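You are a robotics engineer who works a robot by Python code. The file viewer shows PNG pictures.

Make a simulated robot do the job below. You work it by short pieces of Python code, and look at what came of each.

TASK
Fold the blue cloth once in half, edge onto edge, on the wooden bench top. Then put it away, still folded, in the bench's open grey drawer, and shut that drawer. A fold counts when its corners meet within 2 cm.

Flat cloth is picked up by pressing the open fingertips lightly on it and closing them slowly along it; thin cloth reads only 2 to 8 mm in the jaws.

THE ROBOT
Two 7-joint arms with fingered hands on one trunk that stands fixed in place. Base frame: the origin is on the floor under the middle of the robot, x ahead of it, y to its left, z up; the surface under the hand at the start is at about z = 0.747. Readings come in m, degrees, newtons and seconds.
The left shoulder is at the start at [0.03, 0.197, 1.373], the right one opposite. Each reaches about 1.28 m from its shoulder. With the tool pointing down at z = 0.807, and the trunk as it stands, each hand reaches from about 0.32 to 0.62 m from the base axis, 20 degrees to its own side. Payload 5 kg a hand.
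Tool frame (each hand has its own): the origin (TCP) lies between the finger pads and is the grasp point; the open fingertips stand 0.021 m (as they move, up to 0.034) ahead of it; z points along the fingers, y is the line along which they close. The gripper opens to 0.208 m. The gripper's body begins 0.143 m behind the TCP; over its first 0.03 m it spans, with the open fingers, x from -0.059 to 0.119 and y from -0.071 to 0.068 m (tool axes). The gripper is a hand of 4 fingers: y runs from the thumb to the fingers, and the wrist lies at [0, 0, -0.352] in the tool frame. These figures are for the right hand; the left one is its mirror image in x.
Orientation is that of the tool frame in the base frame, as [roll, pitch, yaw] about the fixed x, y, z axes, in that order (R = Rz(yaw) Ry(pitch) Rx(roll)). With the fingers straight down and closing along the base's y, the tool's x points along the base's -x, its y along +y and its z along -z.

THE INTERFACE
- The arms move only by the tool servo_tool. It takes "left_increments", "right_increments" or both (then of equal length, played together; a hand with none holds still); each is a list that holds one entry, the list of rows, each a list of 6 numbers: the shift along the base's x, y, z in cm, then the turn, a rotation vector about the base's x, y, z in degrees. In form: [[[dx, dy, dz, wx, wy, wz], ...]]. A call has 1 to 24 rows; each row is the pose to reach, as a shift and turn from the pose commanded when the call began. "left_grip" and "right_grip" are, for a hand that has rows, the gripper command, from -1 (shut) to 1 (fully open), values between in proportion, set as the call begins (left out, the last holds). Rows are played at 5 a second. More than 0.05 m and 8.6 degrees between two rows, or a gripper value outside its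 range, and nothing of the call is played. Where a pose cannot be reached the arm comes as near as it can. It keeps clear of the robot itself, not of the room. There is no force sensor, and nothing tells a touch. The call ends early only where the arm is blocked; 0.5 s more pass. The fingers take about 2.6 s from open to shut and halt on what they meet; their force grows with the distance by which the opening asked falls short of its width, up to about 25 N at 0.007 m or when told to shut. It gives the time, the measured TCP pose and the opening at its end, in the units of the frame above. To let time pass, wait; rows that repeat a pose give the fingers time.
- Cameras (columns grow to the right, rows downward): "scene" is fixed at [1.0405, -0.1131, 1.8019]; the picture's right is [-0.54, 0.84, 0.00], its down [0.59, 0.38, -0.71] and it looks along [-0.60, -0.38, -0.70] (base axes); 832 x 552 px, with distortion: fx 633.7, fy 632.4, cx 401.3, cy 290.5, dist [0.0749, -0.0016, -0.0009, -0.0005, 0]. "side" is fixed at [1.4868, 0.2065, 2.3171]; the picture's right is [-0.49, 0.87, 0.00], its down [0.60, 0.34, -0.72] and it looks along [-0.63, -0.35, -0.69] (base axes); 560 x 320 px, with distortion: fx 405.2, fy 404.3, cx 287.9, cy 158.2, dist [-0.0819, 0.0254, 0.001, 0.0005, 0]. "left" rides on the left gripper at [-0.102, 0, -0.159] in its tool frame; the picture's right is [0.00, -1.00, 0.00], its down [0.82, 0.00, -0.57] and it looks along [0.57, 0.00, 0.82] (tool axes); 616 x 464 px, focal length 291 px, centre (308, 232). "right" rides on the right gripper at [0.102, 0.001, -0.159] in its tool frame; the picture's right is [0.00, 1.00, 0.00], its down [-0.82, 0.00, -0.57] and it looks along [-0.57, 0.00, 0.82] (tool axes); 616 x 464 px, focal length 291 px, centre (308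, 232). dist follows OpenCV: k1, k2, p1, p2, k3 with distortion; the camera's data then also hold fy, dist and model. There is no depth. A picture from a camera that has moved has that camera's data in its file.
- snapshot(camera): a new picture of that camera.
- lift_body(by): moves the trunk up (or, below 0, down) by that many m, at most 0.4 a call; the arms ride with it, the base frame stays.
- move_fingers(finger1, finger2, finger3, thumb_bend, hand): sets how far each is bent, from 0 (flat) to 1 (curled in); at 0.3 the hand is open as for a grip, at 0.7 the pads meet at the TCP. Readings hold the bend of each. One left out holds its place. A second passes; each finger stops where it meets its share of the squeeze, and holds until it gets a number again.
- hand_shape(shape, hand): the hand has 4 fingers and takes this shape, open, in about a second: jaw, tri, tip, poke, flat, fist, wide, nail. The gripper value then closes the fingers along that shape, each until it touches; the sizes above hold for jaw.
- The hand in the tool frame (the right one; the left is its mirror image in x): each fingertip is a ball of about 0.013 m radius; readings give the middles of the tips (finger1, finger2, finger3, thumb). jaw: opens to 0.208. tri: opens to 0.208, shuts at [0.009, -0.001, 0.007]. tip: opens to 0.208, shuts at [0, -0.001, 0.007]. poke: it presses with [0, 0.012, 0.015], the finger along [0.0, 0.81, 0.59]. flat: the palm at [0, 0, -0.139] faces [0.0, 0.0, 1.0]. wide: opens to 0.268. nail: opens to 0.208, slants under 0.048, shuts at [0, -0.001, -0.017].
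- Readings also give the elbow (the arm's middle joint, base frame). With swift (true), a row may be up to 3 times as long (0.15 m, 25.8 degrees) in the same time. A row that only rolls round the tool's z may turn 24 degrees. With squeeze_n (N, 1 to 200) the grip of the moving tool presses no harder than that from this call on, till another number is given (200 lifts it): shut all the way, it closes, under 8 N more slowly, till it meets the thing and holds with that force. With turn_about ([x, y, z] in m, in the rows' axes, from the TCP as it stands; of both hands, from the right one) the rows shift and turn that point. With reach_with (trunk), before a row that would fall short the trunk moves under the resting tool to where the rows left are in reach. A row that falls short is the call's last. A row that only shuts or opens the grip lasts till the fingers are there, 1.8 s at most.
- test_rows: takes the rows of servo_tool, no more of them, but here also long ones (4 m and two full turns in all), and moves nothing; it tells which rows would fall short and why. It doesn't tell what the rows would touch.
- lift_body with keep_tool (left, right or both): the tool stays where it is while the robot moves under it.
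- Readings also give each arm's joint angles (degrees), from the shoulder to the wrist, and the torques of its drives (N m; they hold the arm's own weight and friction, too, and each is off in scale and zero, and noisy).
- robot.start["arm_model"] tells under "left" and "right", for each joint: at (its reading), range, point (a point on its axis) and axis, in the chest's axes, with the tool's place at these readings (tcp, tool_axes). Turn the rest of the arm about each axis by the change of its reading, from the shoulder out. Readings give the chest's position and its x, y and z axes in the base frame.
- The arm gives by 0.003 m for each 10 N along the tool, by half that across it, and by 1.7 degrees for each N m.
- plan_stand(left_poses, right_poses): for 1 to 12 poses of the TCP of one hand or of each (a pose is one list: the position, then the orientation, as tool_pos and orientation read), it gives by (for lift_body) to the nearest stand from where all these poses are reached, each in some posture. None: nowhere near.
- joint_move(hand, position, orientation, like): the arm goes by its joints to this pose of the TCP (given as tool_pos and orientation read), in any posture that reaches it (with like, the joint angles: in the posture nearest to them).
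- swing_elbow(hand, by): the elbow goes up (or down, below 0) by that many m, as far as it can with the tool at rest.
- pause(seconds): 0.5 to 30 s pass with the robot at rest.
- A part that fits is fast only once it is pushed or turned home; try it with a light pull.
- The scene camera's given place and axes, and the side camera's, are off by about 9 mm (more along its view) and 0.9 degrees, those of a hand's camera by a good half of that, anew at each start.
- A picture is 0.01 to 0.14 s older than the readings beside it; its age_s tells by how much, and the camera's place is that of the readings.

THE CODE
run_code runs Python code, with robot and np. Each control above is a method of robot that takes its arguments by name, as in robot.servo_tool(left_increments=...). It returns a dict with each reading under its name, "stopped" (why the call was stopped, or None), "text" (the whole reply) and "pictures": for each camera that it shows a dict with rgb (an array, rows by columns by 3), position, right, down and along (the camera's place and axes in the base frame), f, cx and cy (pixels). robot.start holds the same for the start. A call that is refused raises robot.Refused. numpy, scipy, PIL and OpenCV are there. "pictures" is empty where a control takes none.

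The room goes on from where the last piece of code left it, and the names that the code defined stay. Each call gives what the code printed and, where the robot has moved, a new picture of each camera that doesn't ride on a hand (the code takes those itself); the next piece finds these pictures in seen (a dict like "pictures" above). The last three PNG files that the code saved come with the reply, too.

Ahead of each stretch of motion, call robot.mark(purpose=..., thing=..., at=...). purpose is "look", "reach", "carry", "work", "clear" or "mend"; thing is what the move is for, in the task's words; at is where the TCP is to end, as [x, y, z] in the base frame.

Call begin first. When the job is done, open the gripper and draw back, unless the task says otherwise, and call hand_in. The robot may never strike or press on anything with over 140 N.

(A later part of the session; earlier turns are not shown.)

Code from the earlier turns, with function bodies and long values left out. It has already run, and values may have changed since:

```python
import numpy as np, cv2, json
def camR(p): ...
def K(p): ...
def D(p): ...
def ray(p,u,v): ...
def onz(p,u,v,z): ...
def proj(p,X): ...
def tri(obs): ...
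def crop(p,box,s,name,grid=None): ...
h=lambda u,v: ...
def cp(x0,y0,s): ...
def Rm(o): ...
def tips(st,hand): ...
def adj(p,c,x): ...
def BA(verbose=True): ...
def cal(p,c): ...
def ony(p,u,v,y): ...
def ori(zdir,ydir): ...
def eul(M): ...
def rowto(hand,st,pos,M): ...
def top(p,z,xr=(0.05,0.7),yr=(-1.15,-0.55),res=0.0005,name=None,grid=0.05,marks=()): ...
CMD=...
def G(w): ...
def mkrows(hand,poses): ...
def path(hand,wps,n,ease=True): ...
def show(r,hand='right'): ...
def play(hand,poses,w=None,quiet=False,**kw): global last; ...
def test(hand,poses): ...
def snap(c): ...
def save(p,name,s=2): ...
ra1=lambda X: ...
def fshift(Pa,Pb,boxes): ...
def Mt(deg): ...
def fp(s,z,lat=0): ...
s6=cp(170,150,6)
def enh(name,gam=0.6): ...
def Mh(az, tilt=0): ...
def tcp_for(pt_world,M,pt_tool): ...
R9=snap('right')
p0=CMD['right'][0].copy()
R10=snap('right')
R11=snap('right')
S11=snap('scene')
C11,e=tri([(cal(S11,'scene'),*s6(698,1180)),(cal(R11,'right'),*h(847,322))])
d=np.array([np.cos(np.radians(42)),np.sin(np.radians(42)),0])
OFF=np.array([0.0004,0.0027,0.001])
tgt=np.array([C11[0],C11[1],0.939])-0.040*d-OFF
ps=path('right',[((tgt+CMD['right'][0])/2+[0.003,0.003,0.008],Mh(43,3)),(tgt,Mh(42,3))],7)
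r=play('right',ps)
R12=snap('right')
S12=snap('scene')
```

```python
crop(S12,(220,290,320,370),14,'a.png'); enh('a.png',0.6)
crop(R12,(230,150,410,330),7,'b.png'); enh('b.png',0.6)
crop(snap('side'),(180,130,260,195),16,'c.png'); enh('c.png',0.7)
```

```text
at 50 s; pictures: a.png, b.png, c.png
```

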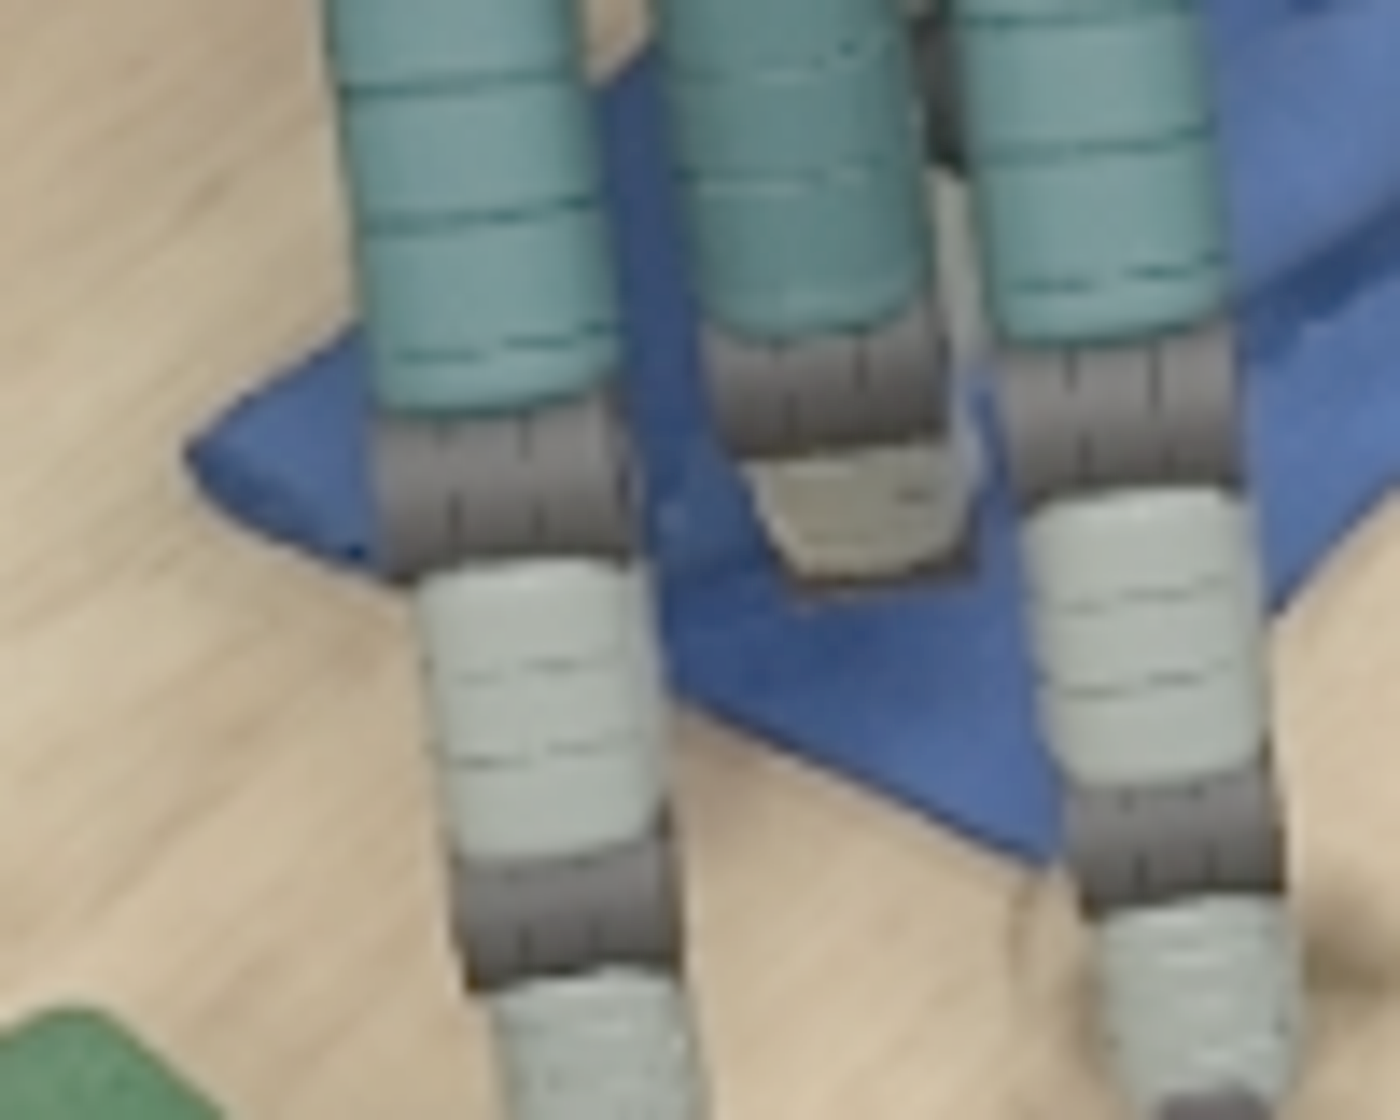

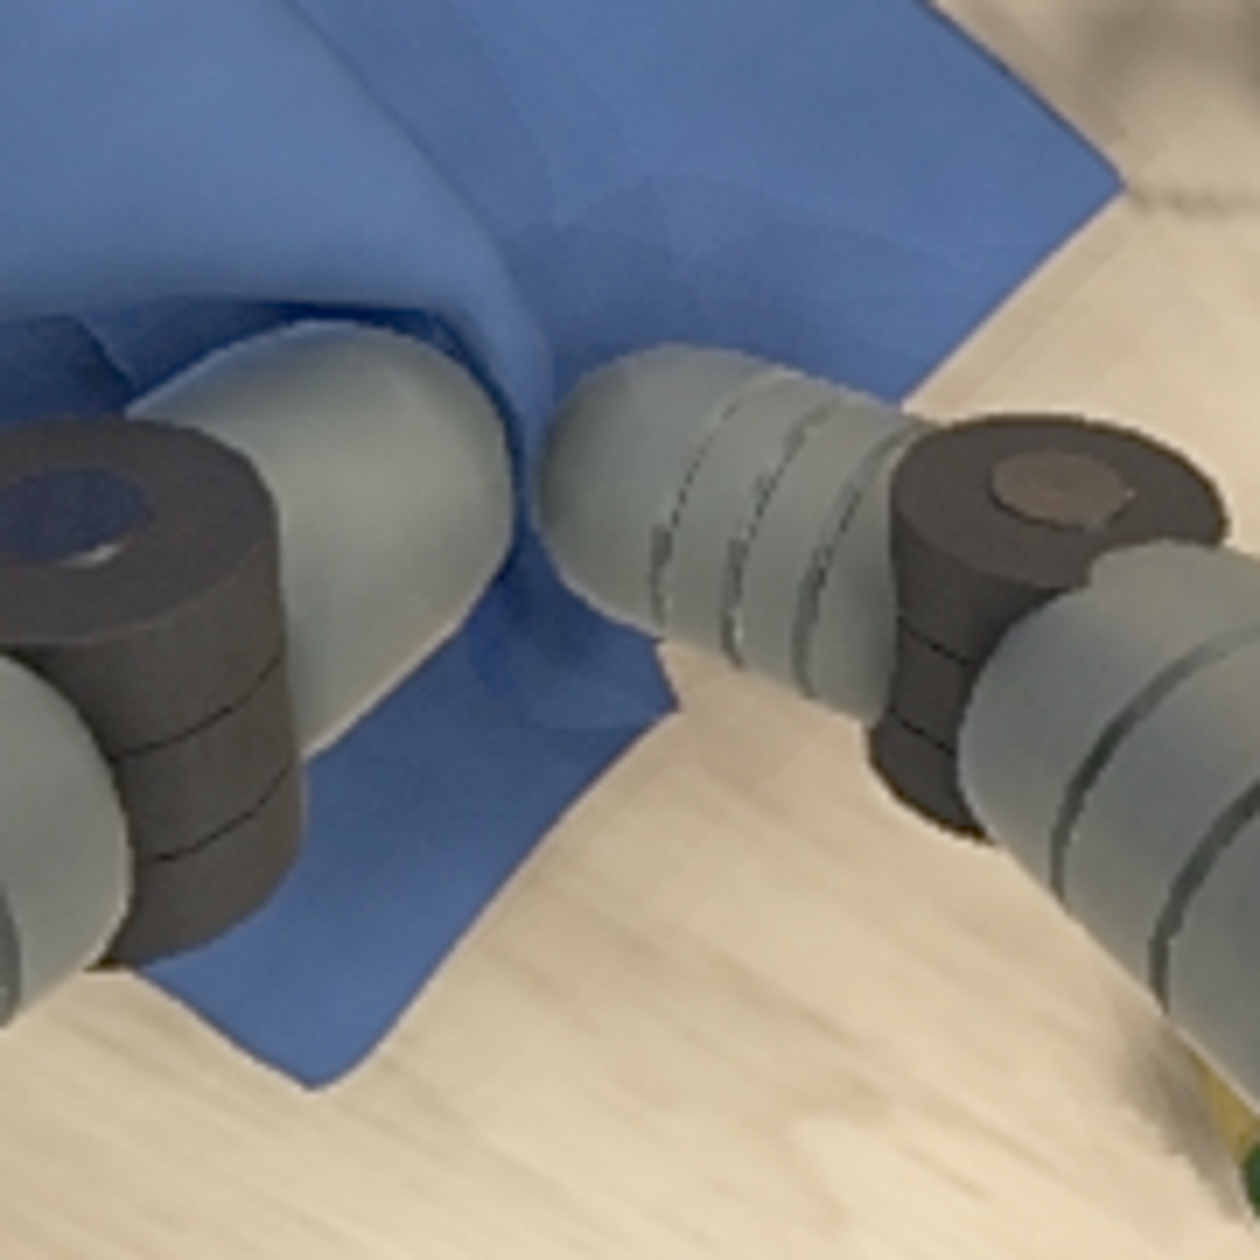

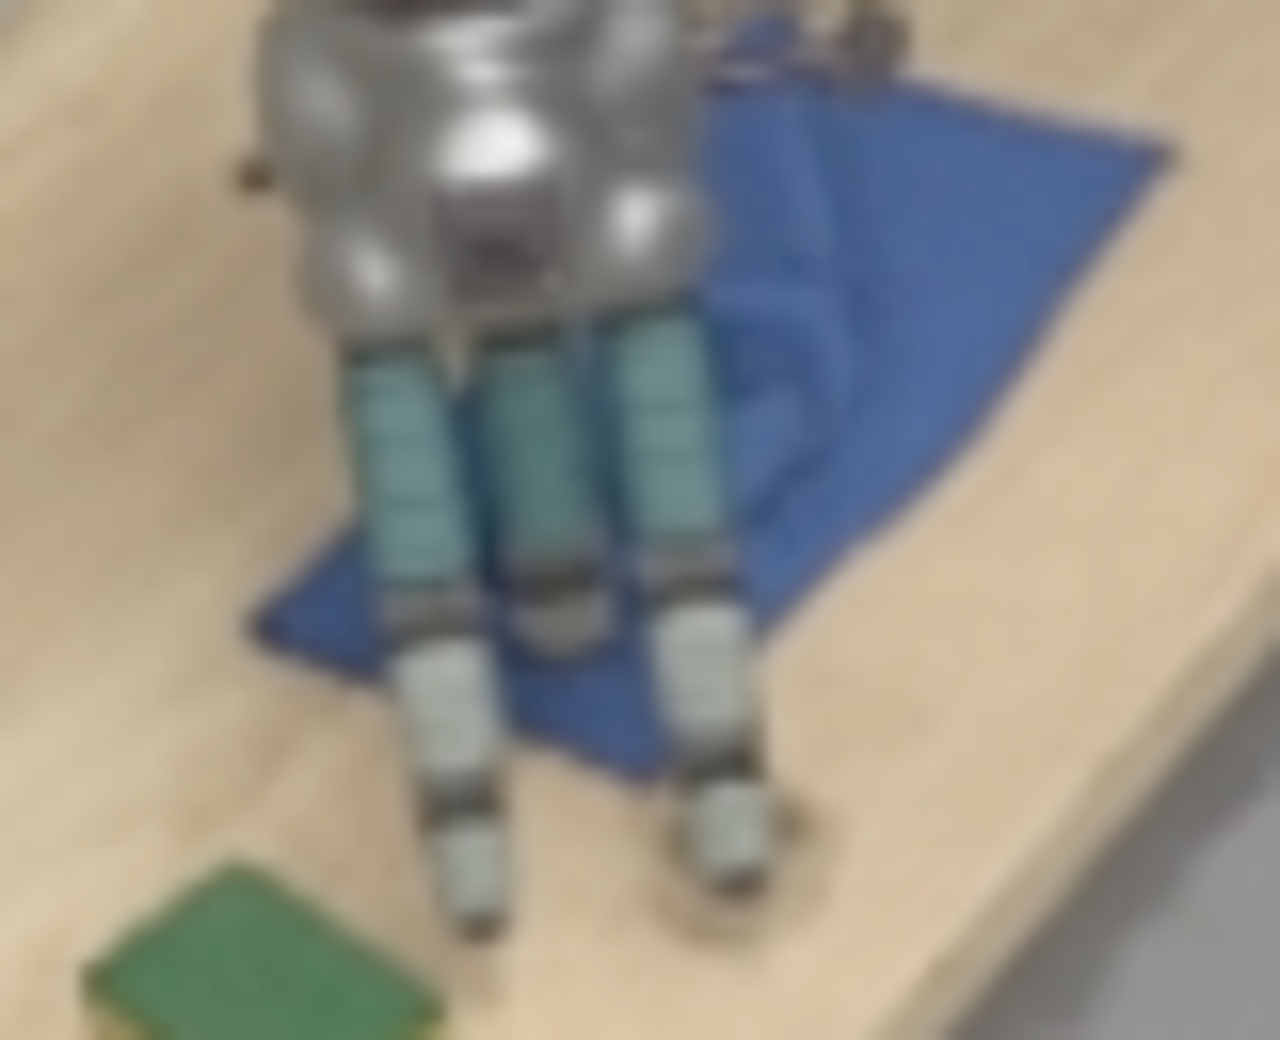

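```python
sA=cp(220,290,14); rB=cp(230,150,7)
Sc,Rc=cal(S12,'scene'),cal(R12,'right')
E1,e=tri([(Sc,*sA(185,455)),(Rc,*rB(315,1090))]); print(E1,e)
C12,e=tri([(Sc,*sA(1050,868)),(Rc,*rB(1128,185))]); print(C12,e)
print(np.linalg.norm((E1-C12)[:2]))
print('notch',[onz(Rc,*rB(678,706),z) for z in (0.912,0.92,0.93)])
print('crease mid',[onz(Rc,*h(150,411),z) for z in (0.91,0.915,0.92)])
```

```text
[ 0.4935 -0.8519  0.9163] [0.0005, 0.0005]
[ 0.4815 -0.7097  0.9059] [0.0001, 0.0001]
0.1427174686450494
notch [array([ 0.4889, -0.782 ,  0.912 ]), array([ 0.484 , -0.7779,  0.92  ]), array([ 0.4778, -0.7728,  0.93  ])]
crease mid [array([ 0.3315, -0.8651,  0.91  ]), array([ 0.3329, -0.8603,  0.915 ]), array([ 0.3342, -0.8555,  0.92  ])]
at 50 s; pictures: none, as the robot has not moved
```

```python
robot.mark(purpose='mend',thing='blue cloth (crease too near)',at=[0.443,-0.858,1.018])
ps=path('right',[([0.447,-0.80,0.992],Mh(45,3)),([0.443,-0.862,1.017],Mh(50,3))],9)
r=play('right',ps)
R13=snap('right'); save(R13,'a.png');enh('a.png',0.7); S13=snap('scene'); crop(S13,(170,150,420,380),6,'b.png')
top(cal(R13,'right'),0.910,xr=(0.2,0.55),yr=(-0.95,-0.67),res=0.0003,name='c.png',marks=tips(r,'right')); enh('c.png')
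```

```text
t 52.9 stopped None pos [0.442, -0.8604, 1.0175] cmd [ 0.443 -0.862  1.017] ori [177.1, 0.0, 139.9] w 0.0097
  tips [[0.0369, 0.1244, 0.0059], [0.0006, 0.0122, 0.0063], [-0.0369, 0.1241, 0.0066], [-0.0002, -0.0185, 0.005]] bend [0.25, 0.71, 0.25, 0.68] tipz [1.0179 1.0118 1.0172 1.0116]
  q [56.7, 36.5, -1.9, 75.3, -8.2, 52.0, -104.2] tau [-8.25, -55.88, 4.0, -16.37, 0.47, 0.38, 0.06] elbow [0.2026, -0.5719, 1.6206] chest [0.0042, -0.0043, 1.3704]
at 54 s; pictures: scene, side, a.png, b.png, c.png
```

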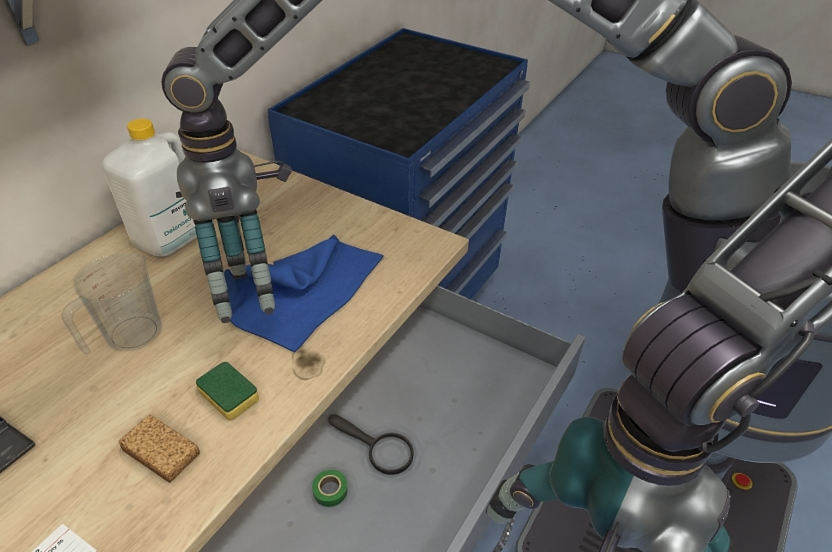

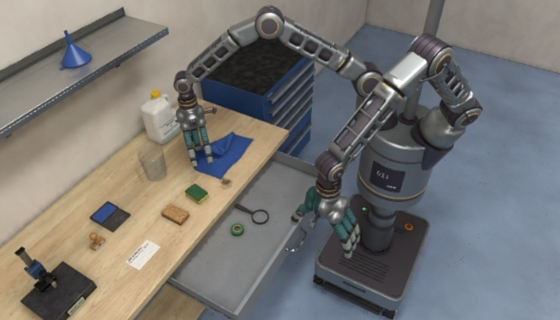

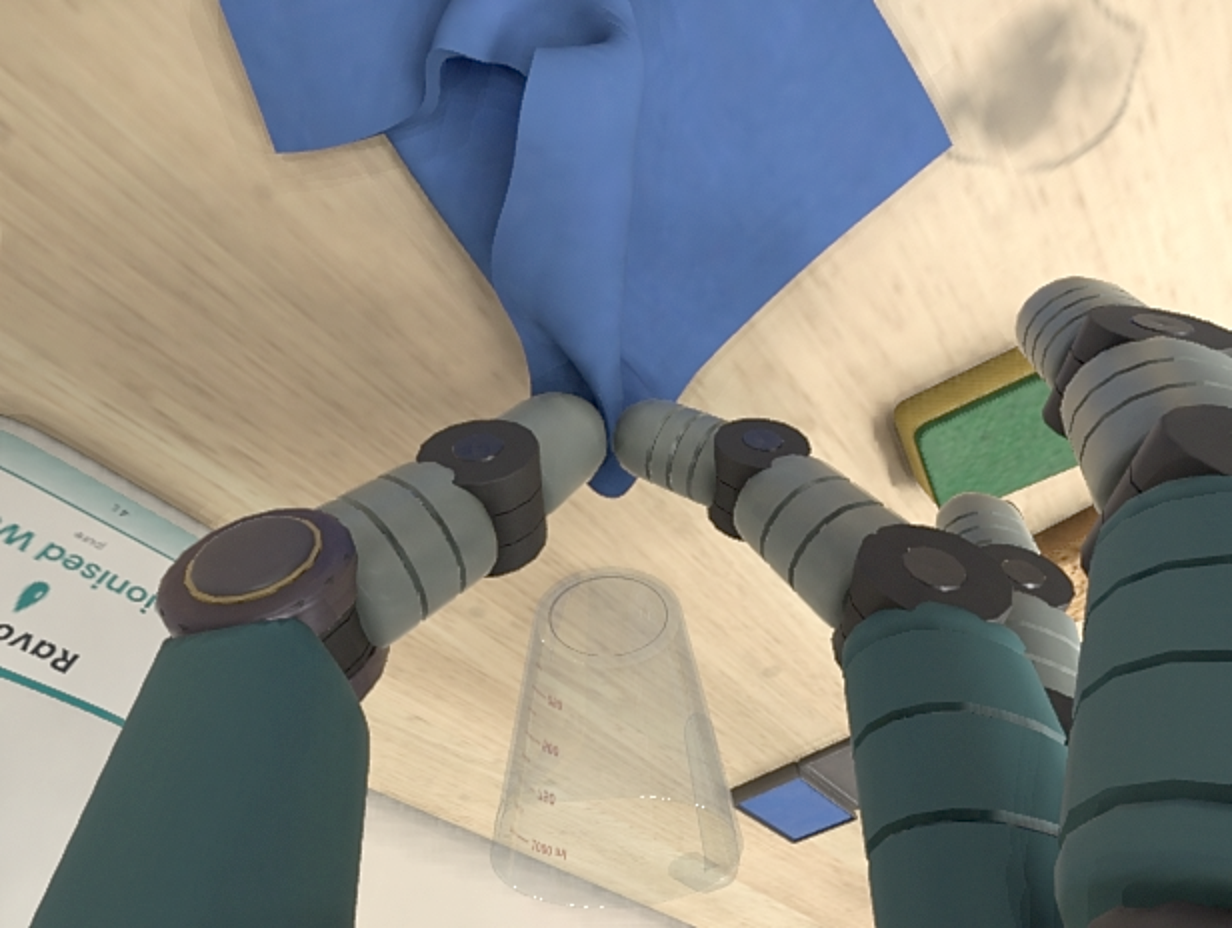

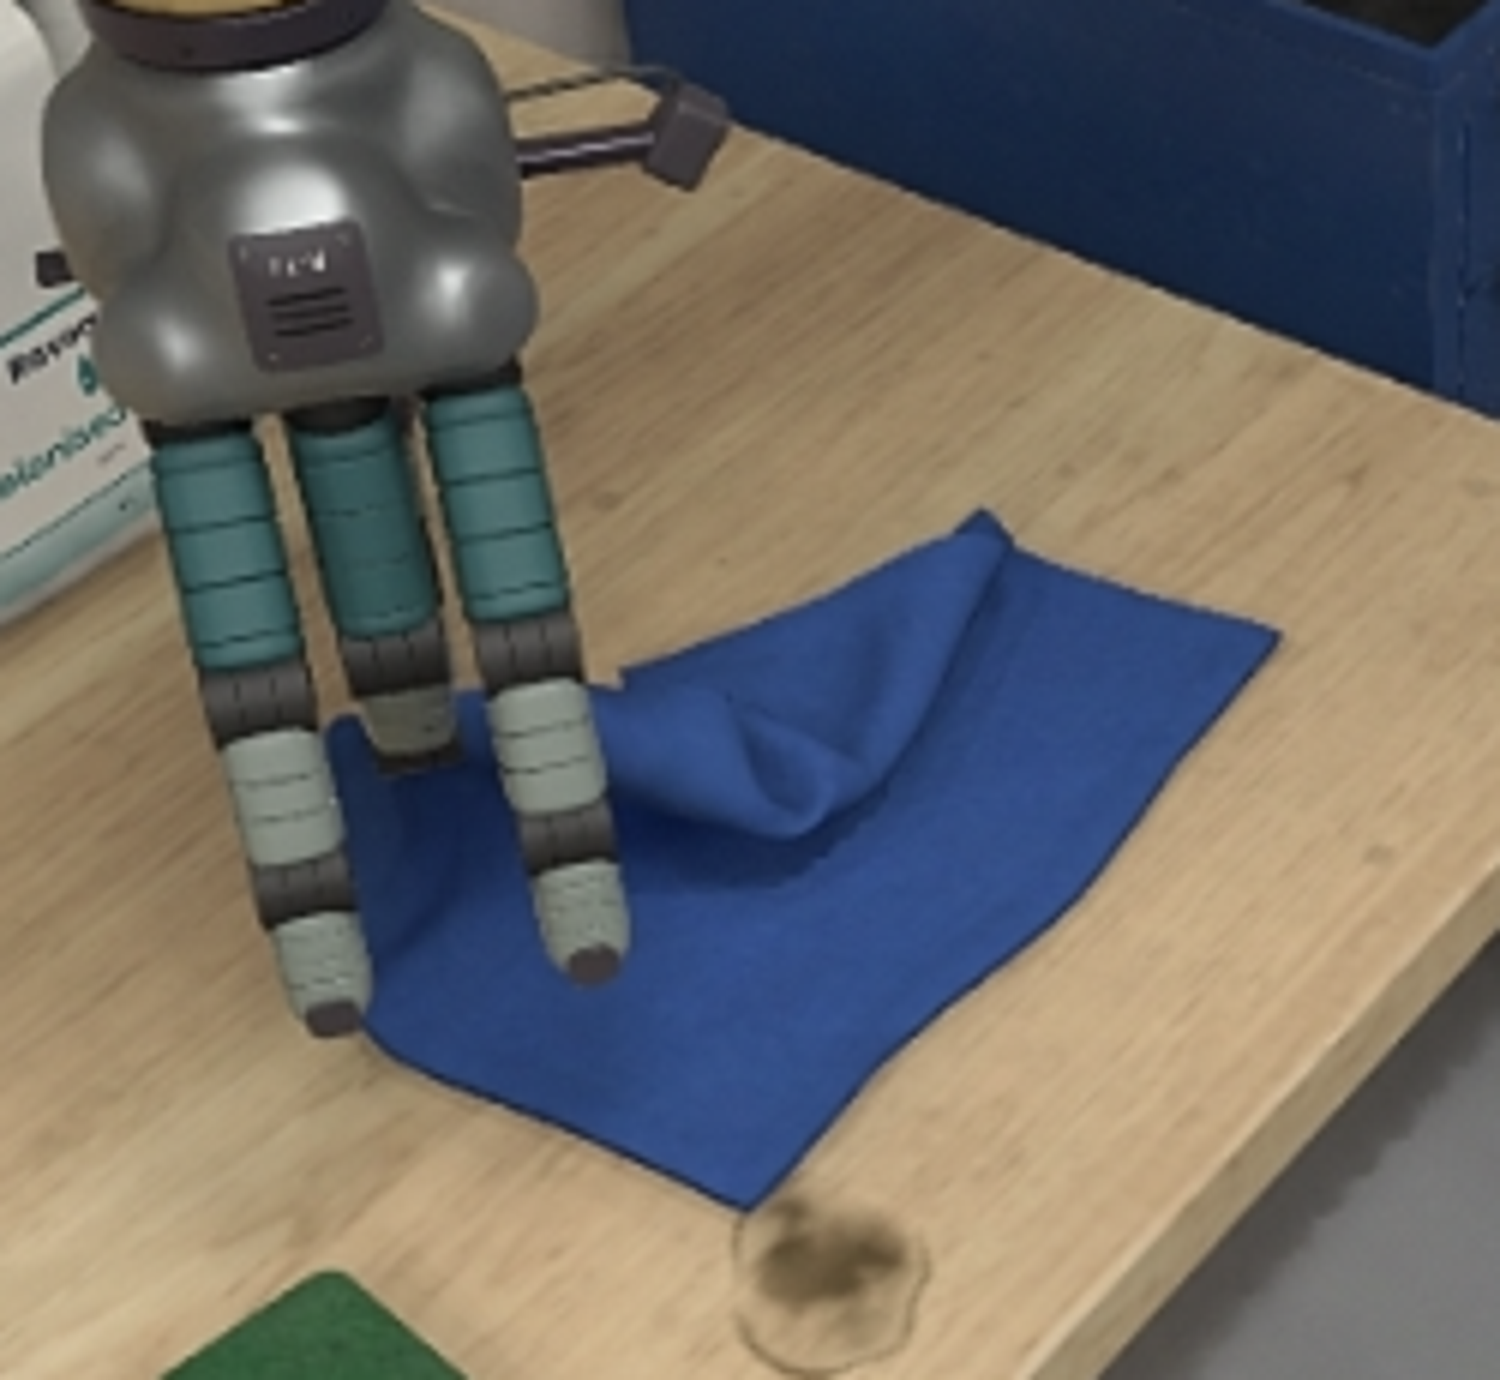

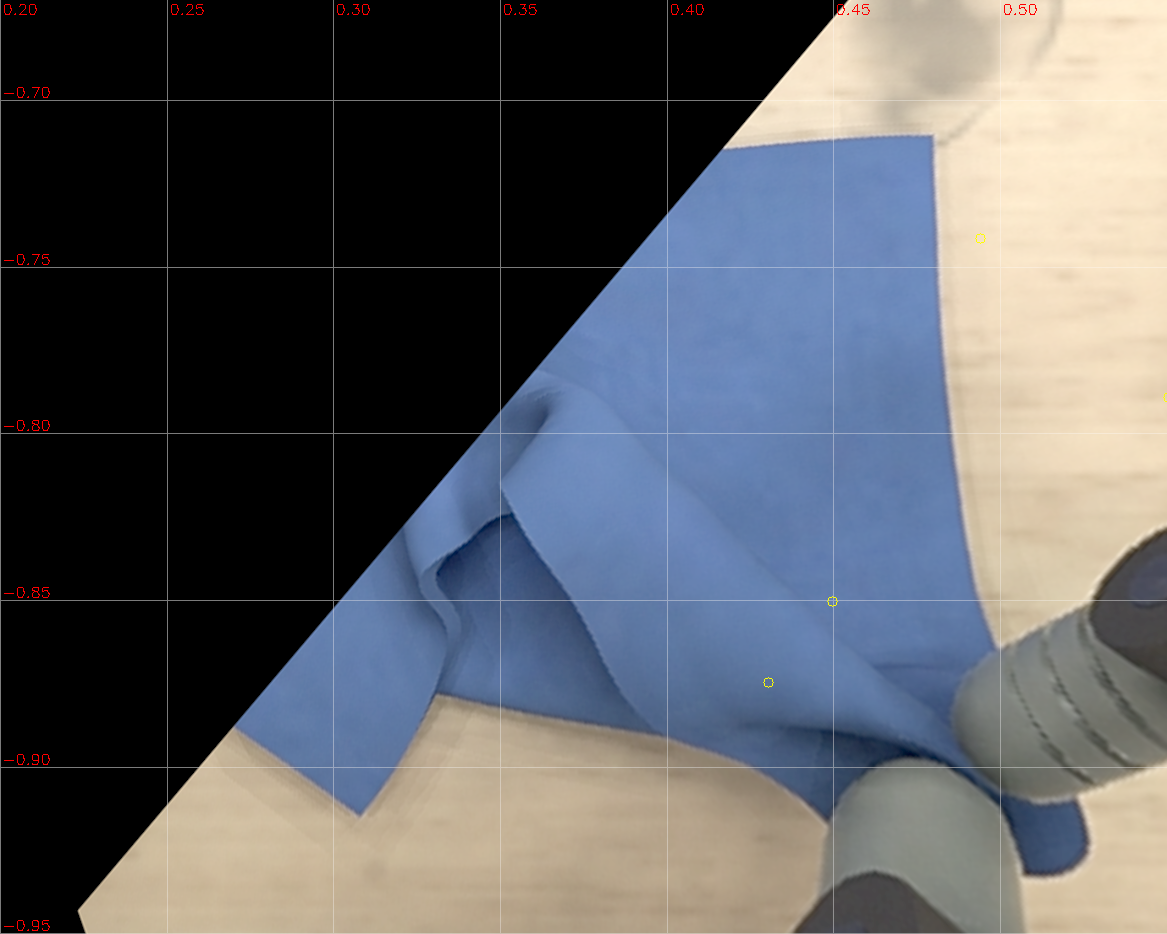

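```python
robot.mark(purpose='work',thing='blue cloth (trailing corner)',at=[0.449,-0.785,0.94])
ps=path('right',[([0.449,-0.789,0.940],Mh(45,3))],9)
r=play('right',ps)
R14=snap('right'); save(R14,'a.png');enh('a.png',0.7); S14=snap('scene'); crop(S14,(210,280,320,370),12,'b.png'); enh('b.png',0.7)
top(cal(R14,'right'),0.914,xr=(0.2,0.55),yr=(-0.95,-0.67),res=0.0003,name='c.png',marks=tips(r,'right')); enh('c.png')
```

```text
t 56.0 stopped None pos [0.4479, -0.7865, 0.9417] cmd [ 0.449 -0.789  0.94 ] ori [177.1, 0.0, 134.9] w 0.0097
  tips [[0.0369, 0.1244, 0.0059], [0.0006, 0.0122, 0.0063], [-0.0369, 0.1241, 0.0066], [-0.0002, -0.0185, 0.005]] bend [0.25, 0.71, 0.25, 0.68] tipz [0.9421 0.936  0.9414 0.9358]
  q [52.7, 37.4, -4.3, 87.6, -9.1, 39.0, -94.8] tau [-8.89, -52.47, 5.03, -13.62, 0.52, 0.4, 0.02] elbow [0.2249, -0.5642, 1.6138] chest [0.0043, -0.0041, 1.3704]
at 57 s; pictures: scene, side, a.png, b.png, c.png
```

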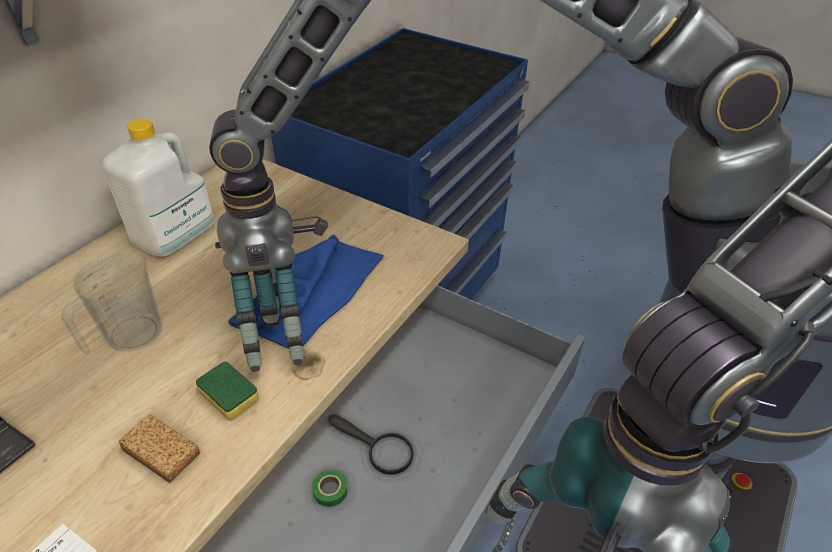

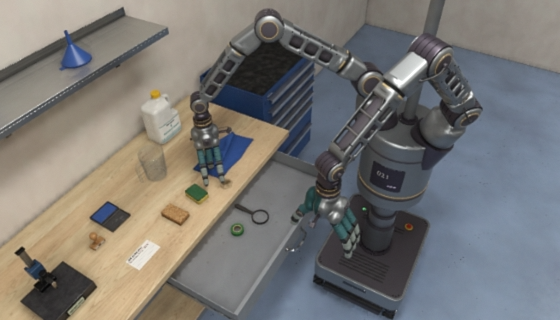

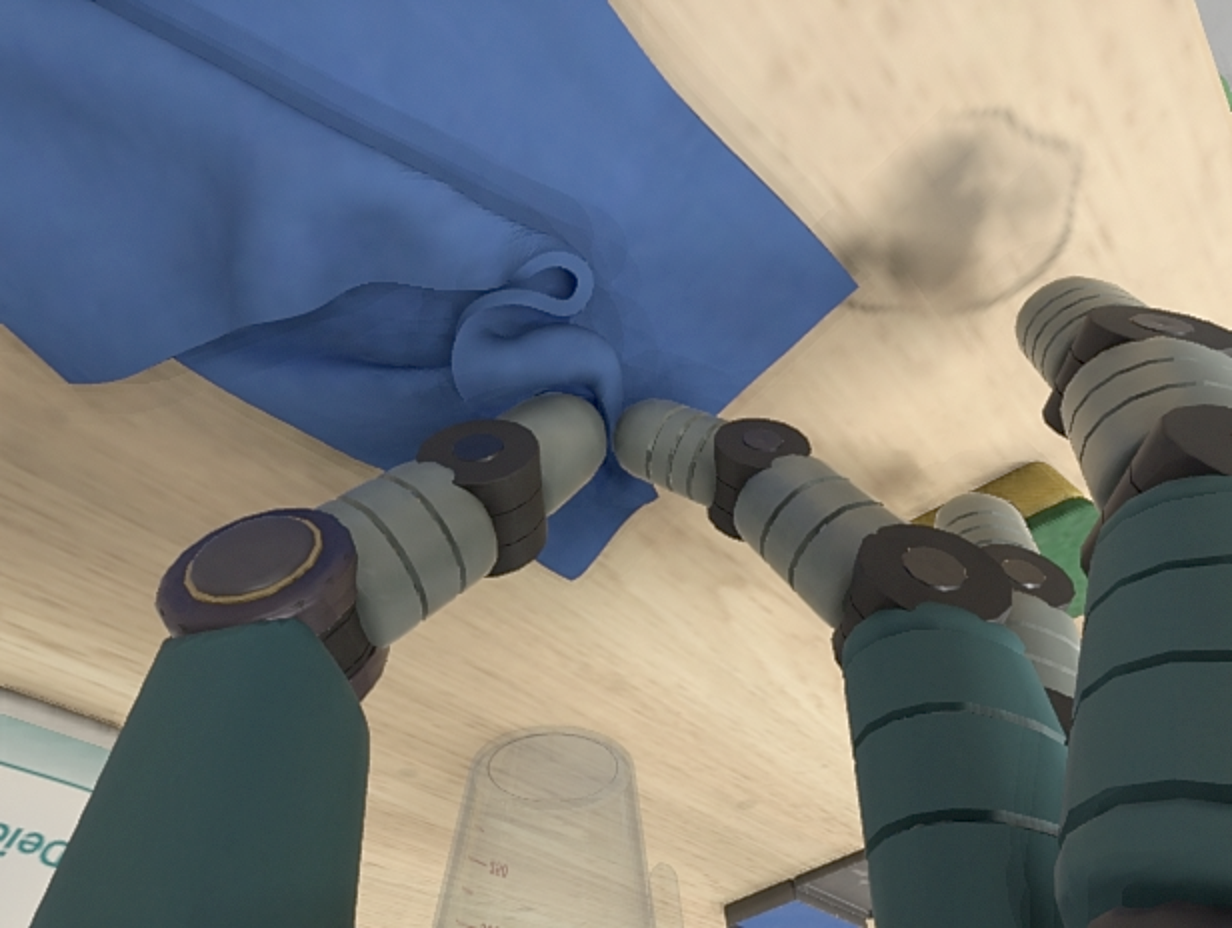

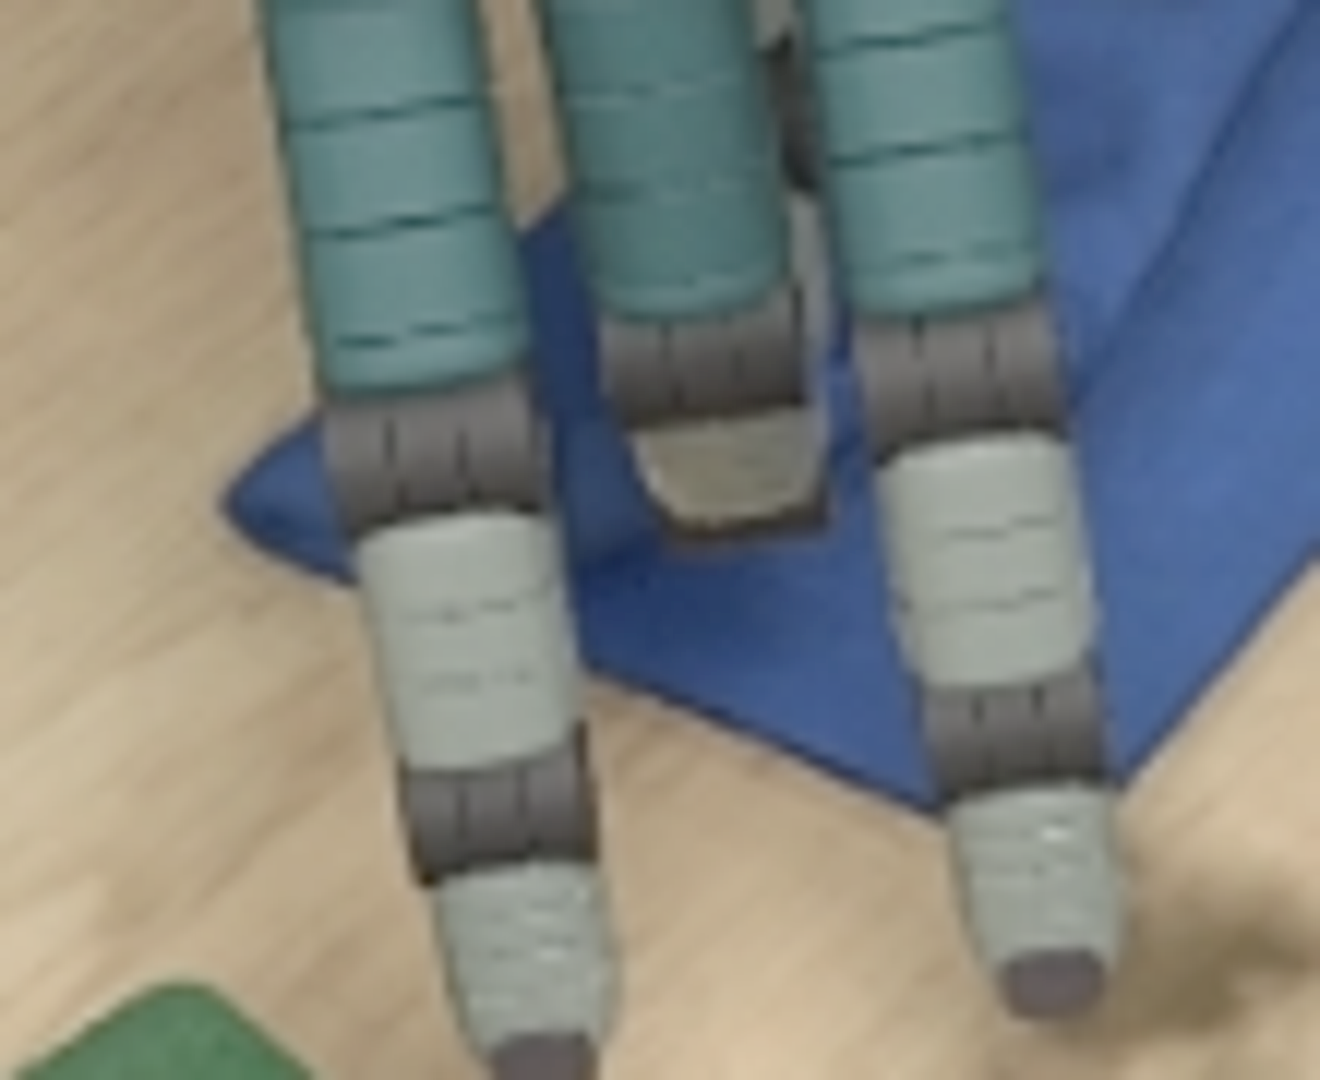

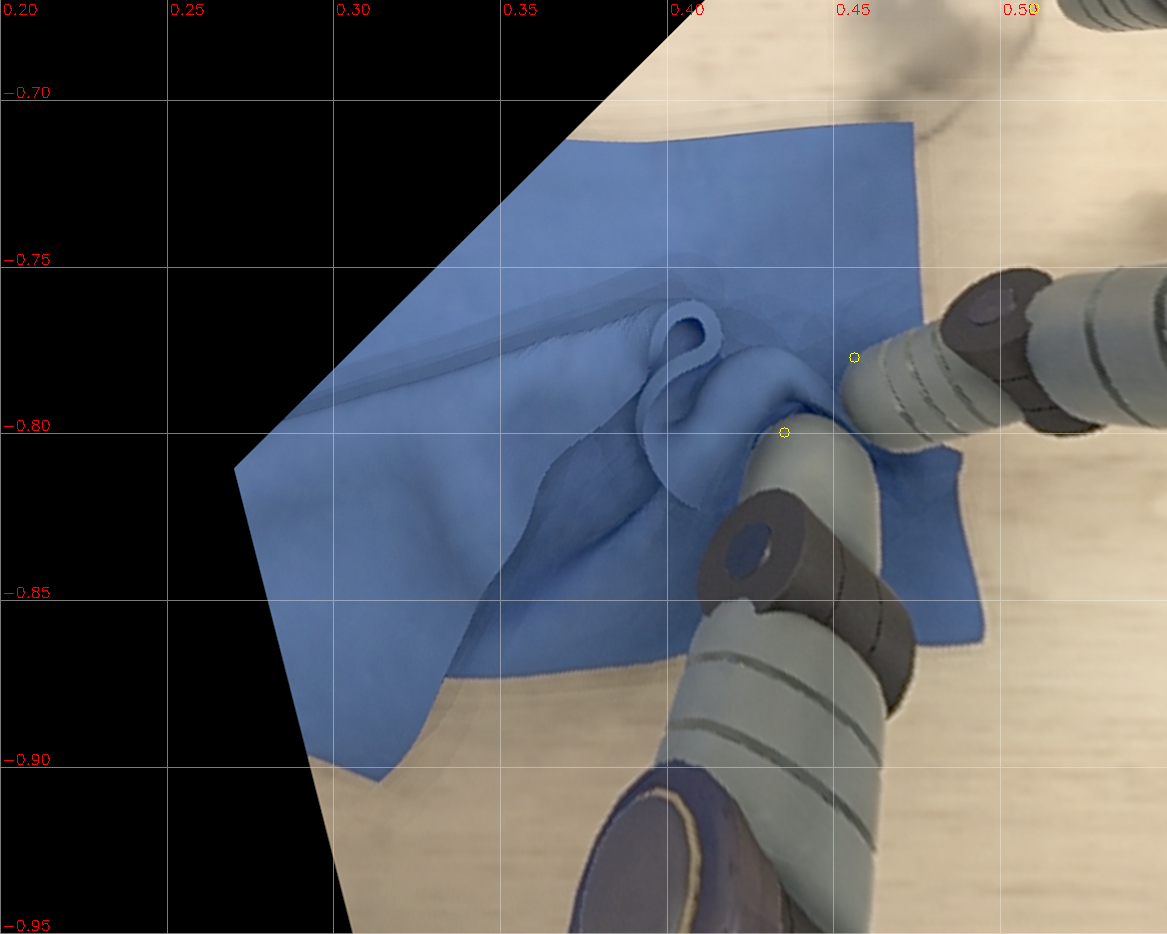

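```python
sA=cp(210,280,12); Sc,Rc=cal(S14,'scene'),cal(R14,'right')
print(tri([(Sc,*sA(218,505)),(Rc,*h(572,580))]),onz(Rc,*h(858,287),0.9065))
robot.mark(purpose='clear',thing='blue cloth',at=[0.36,-0.82,1.04])
p0,M0=CMD['right']
ps=[(p0+[0,0,0.001],M0),(p0+[0.001,0.001,0.006],M0),(p0+[0.002,0.002,0.02],M0),(p0+[0,0,0.042],Mh(48,3))]
CM=CMD['right']; CMD['right']=list(ps[-1]); ps+=path('right',[([0.34,-0.82,1.04],Mh(90,5))],9); CMD['right']=CM
r=play('right',ps,w=0.053)
R15=snap('right'); save(R15,'a.png');enh('a.png',0.7); S15=snap('scene'); crop(S15,(170,150,420,380),6,'b.png'); enh('b.png',0.7)
top(cal(R15,'right'),0.912,xr=(0.2,0.55),yr=(-0.95,-0.67),res=0.0003,name='c.png'); enh('c.png')
```

```text
(array([ 0.4958, -0.8634,  0.9123]), [0.0, 0.0]) [ 0.4781 -0.706   0.9065]
t 60.4 stopped None pos [0.34, -0.8193, 1.0405] cmd [ 0.34 -0.82  1.04] ori [175.1, 0.2, -179.8] w 0.0525
  tips [[0.0367, 0.1643, -0.0204], [0.0001, 0.0394, 0.009], [-0.0368, 0.164, -0.0203], [-0.0009, -0.0419, 0.0056]] bend [0.0, 0.6, 0.0, 0.6] tipz [1.0747 1.0349 1.0749 1.0313]
  q [68.5, 27.5, 7.6, 89.3, -13.6, 50.3, -144.7] tau [-6.34, -50.84, 5.71, -14.93, 0.26, 0.85, 0.08] elbow [0.1278, -0.5608, 1.6717] chest [0.0036, -0.0043, 1.3704]
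at 60 s; pictures: scene, side, a.png, b.png, c.png
```

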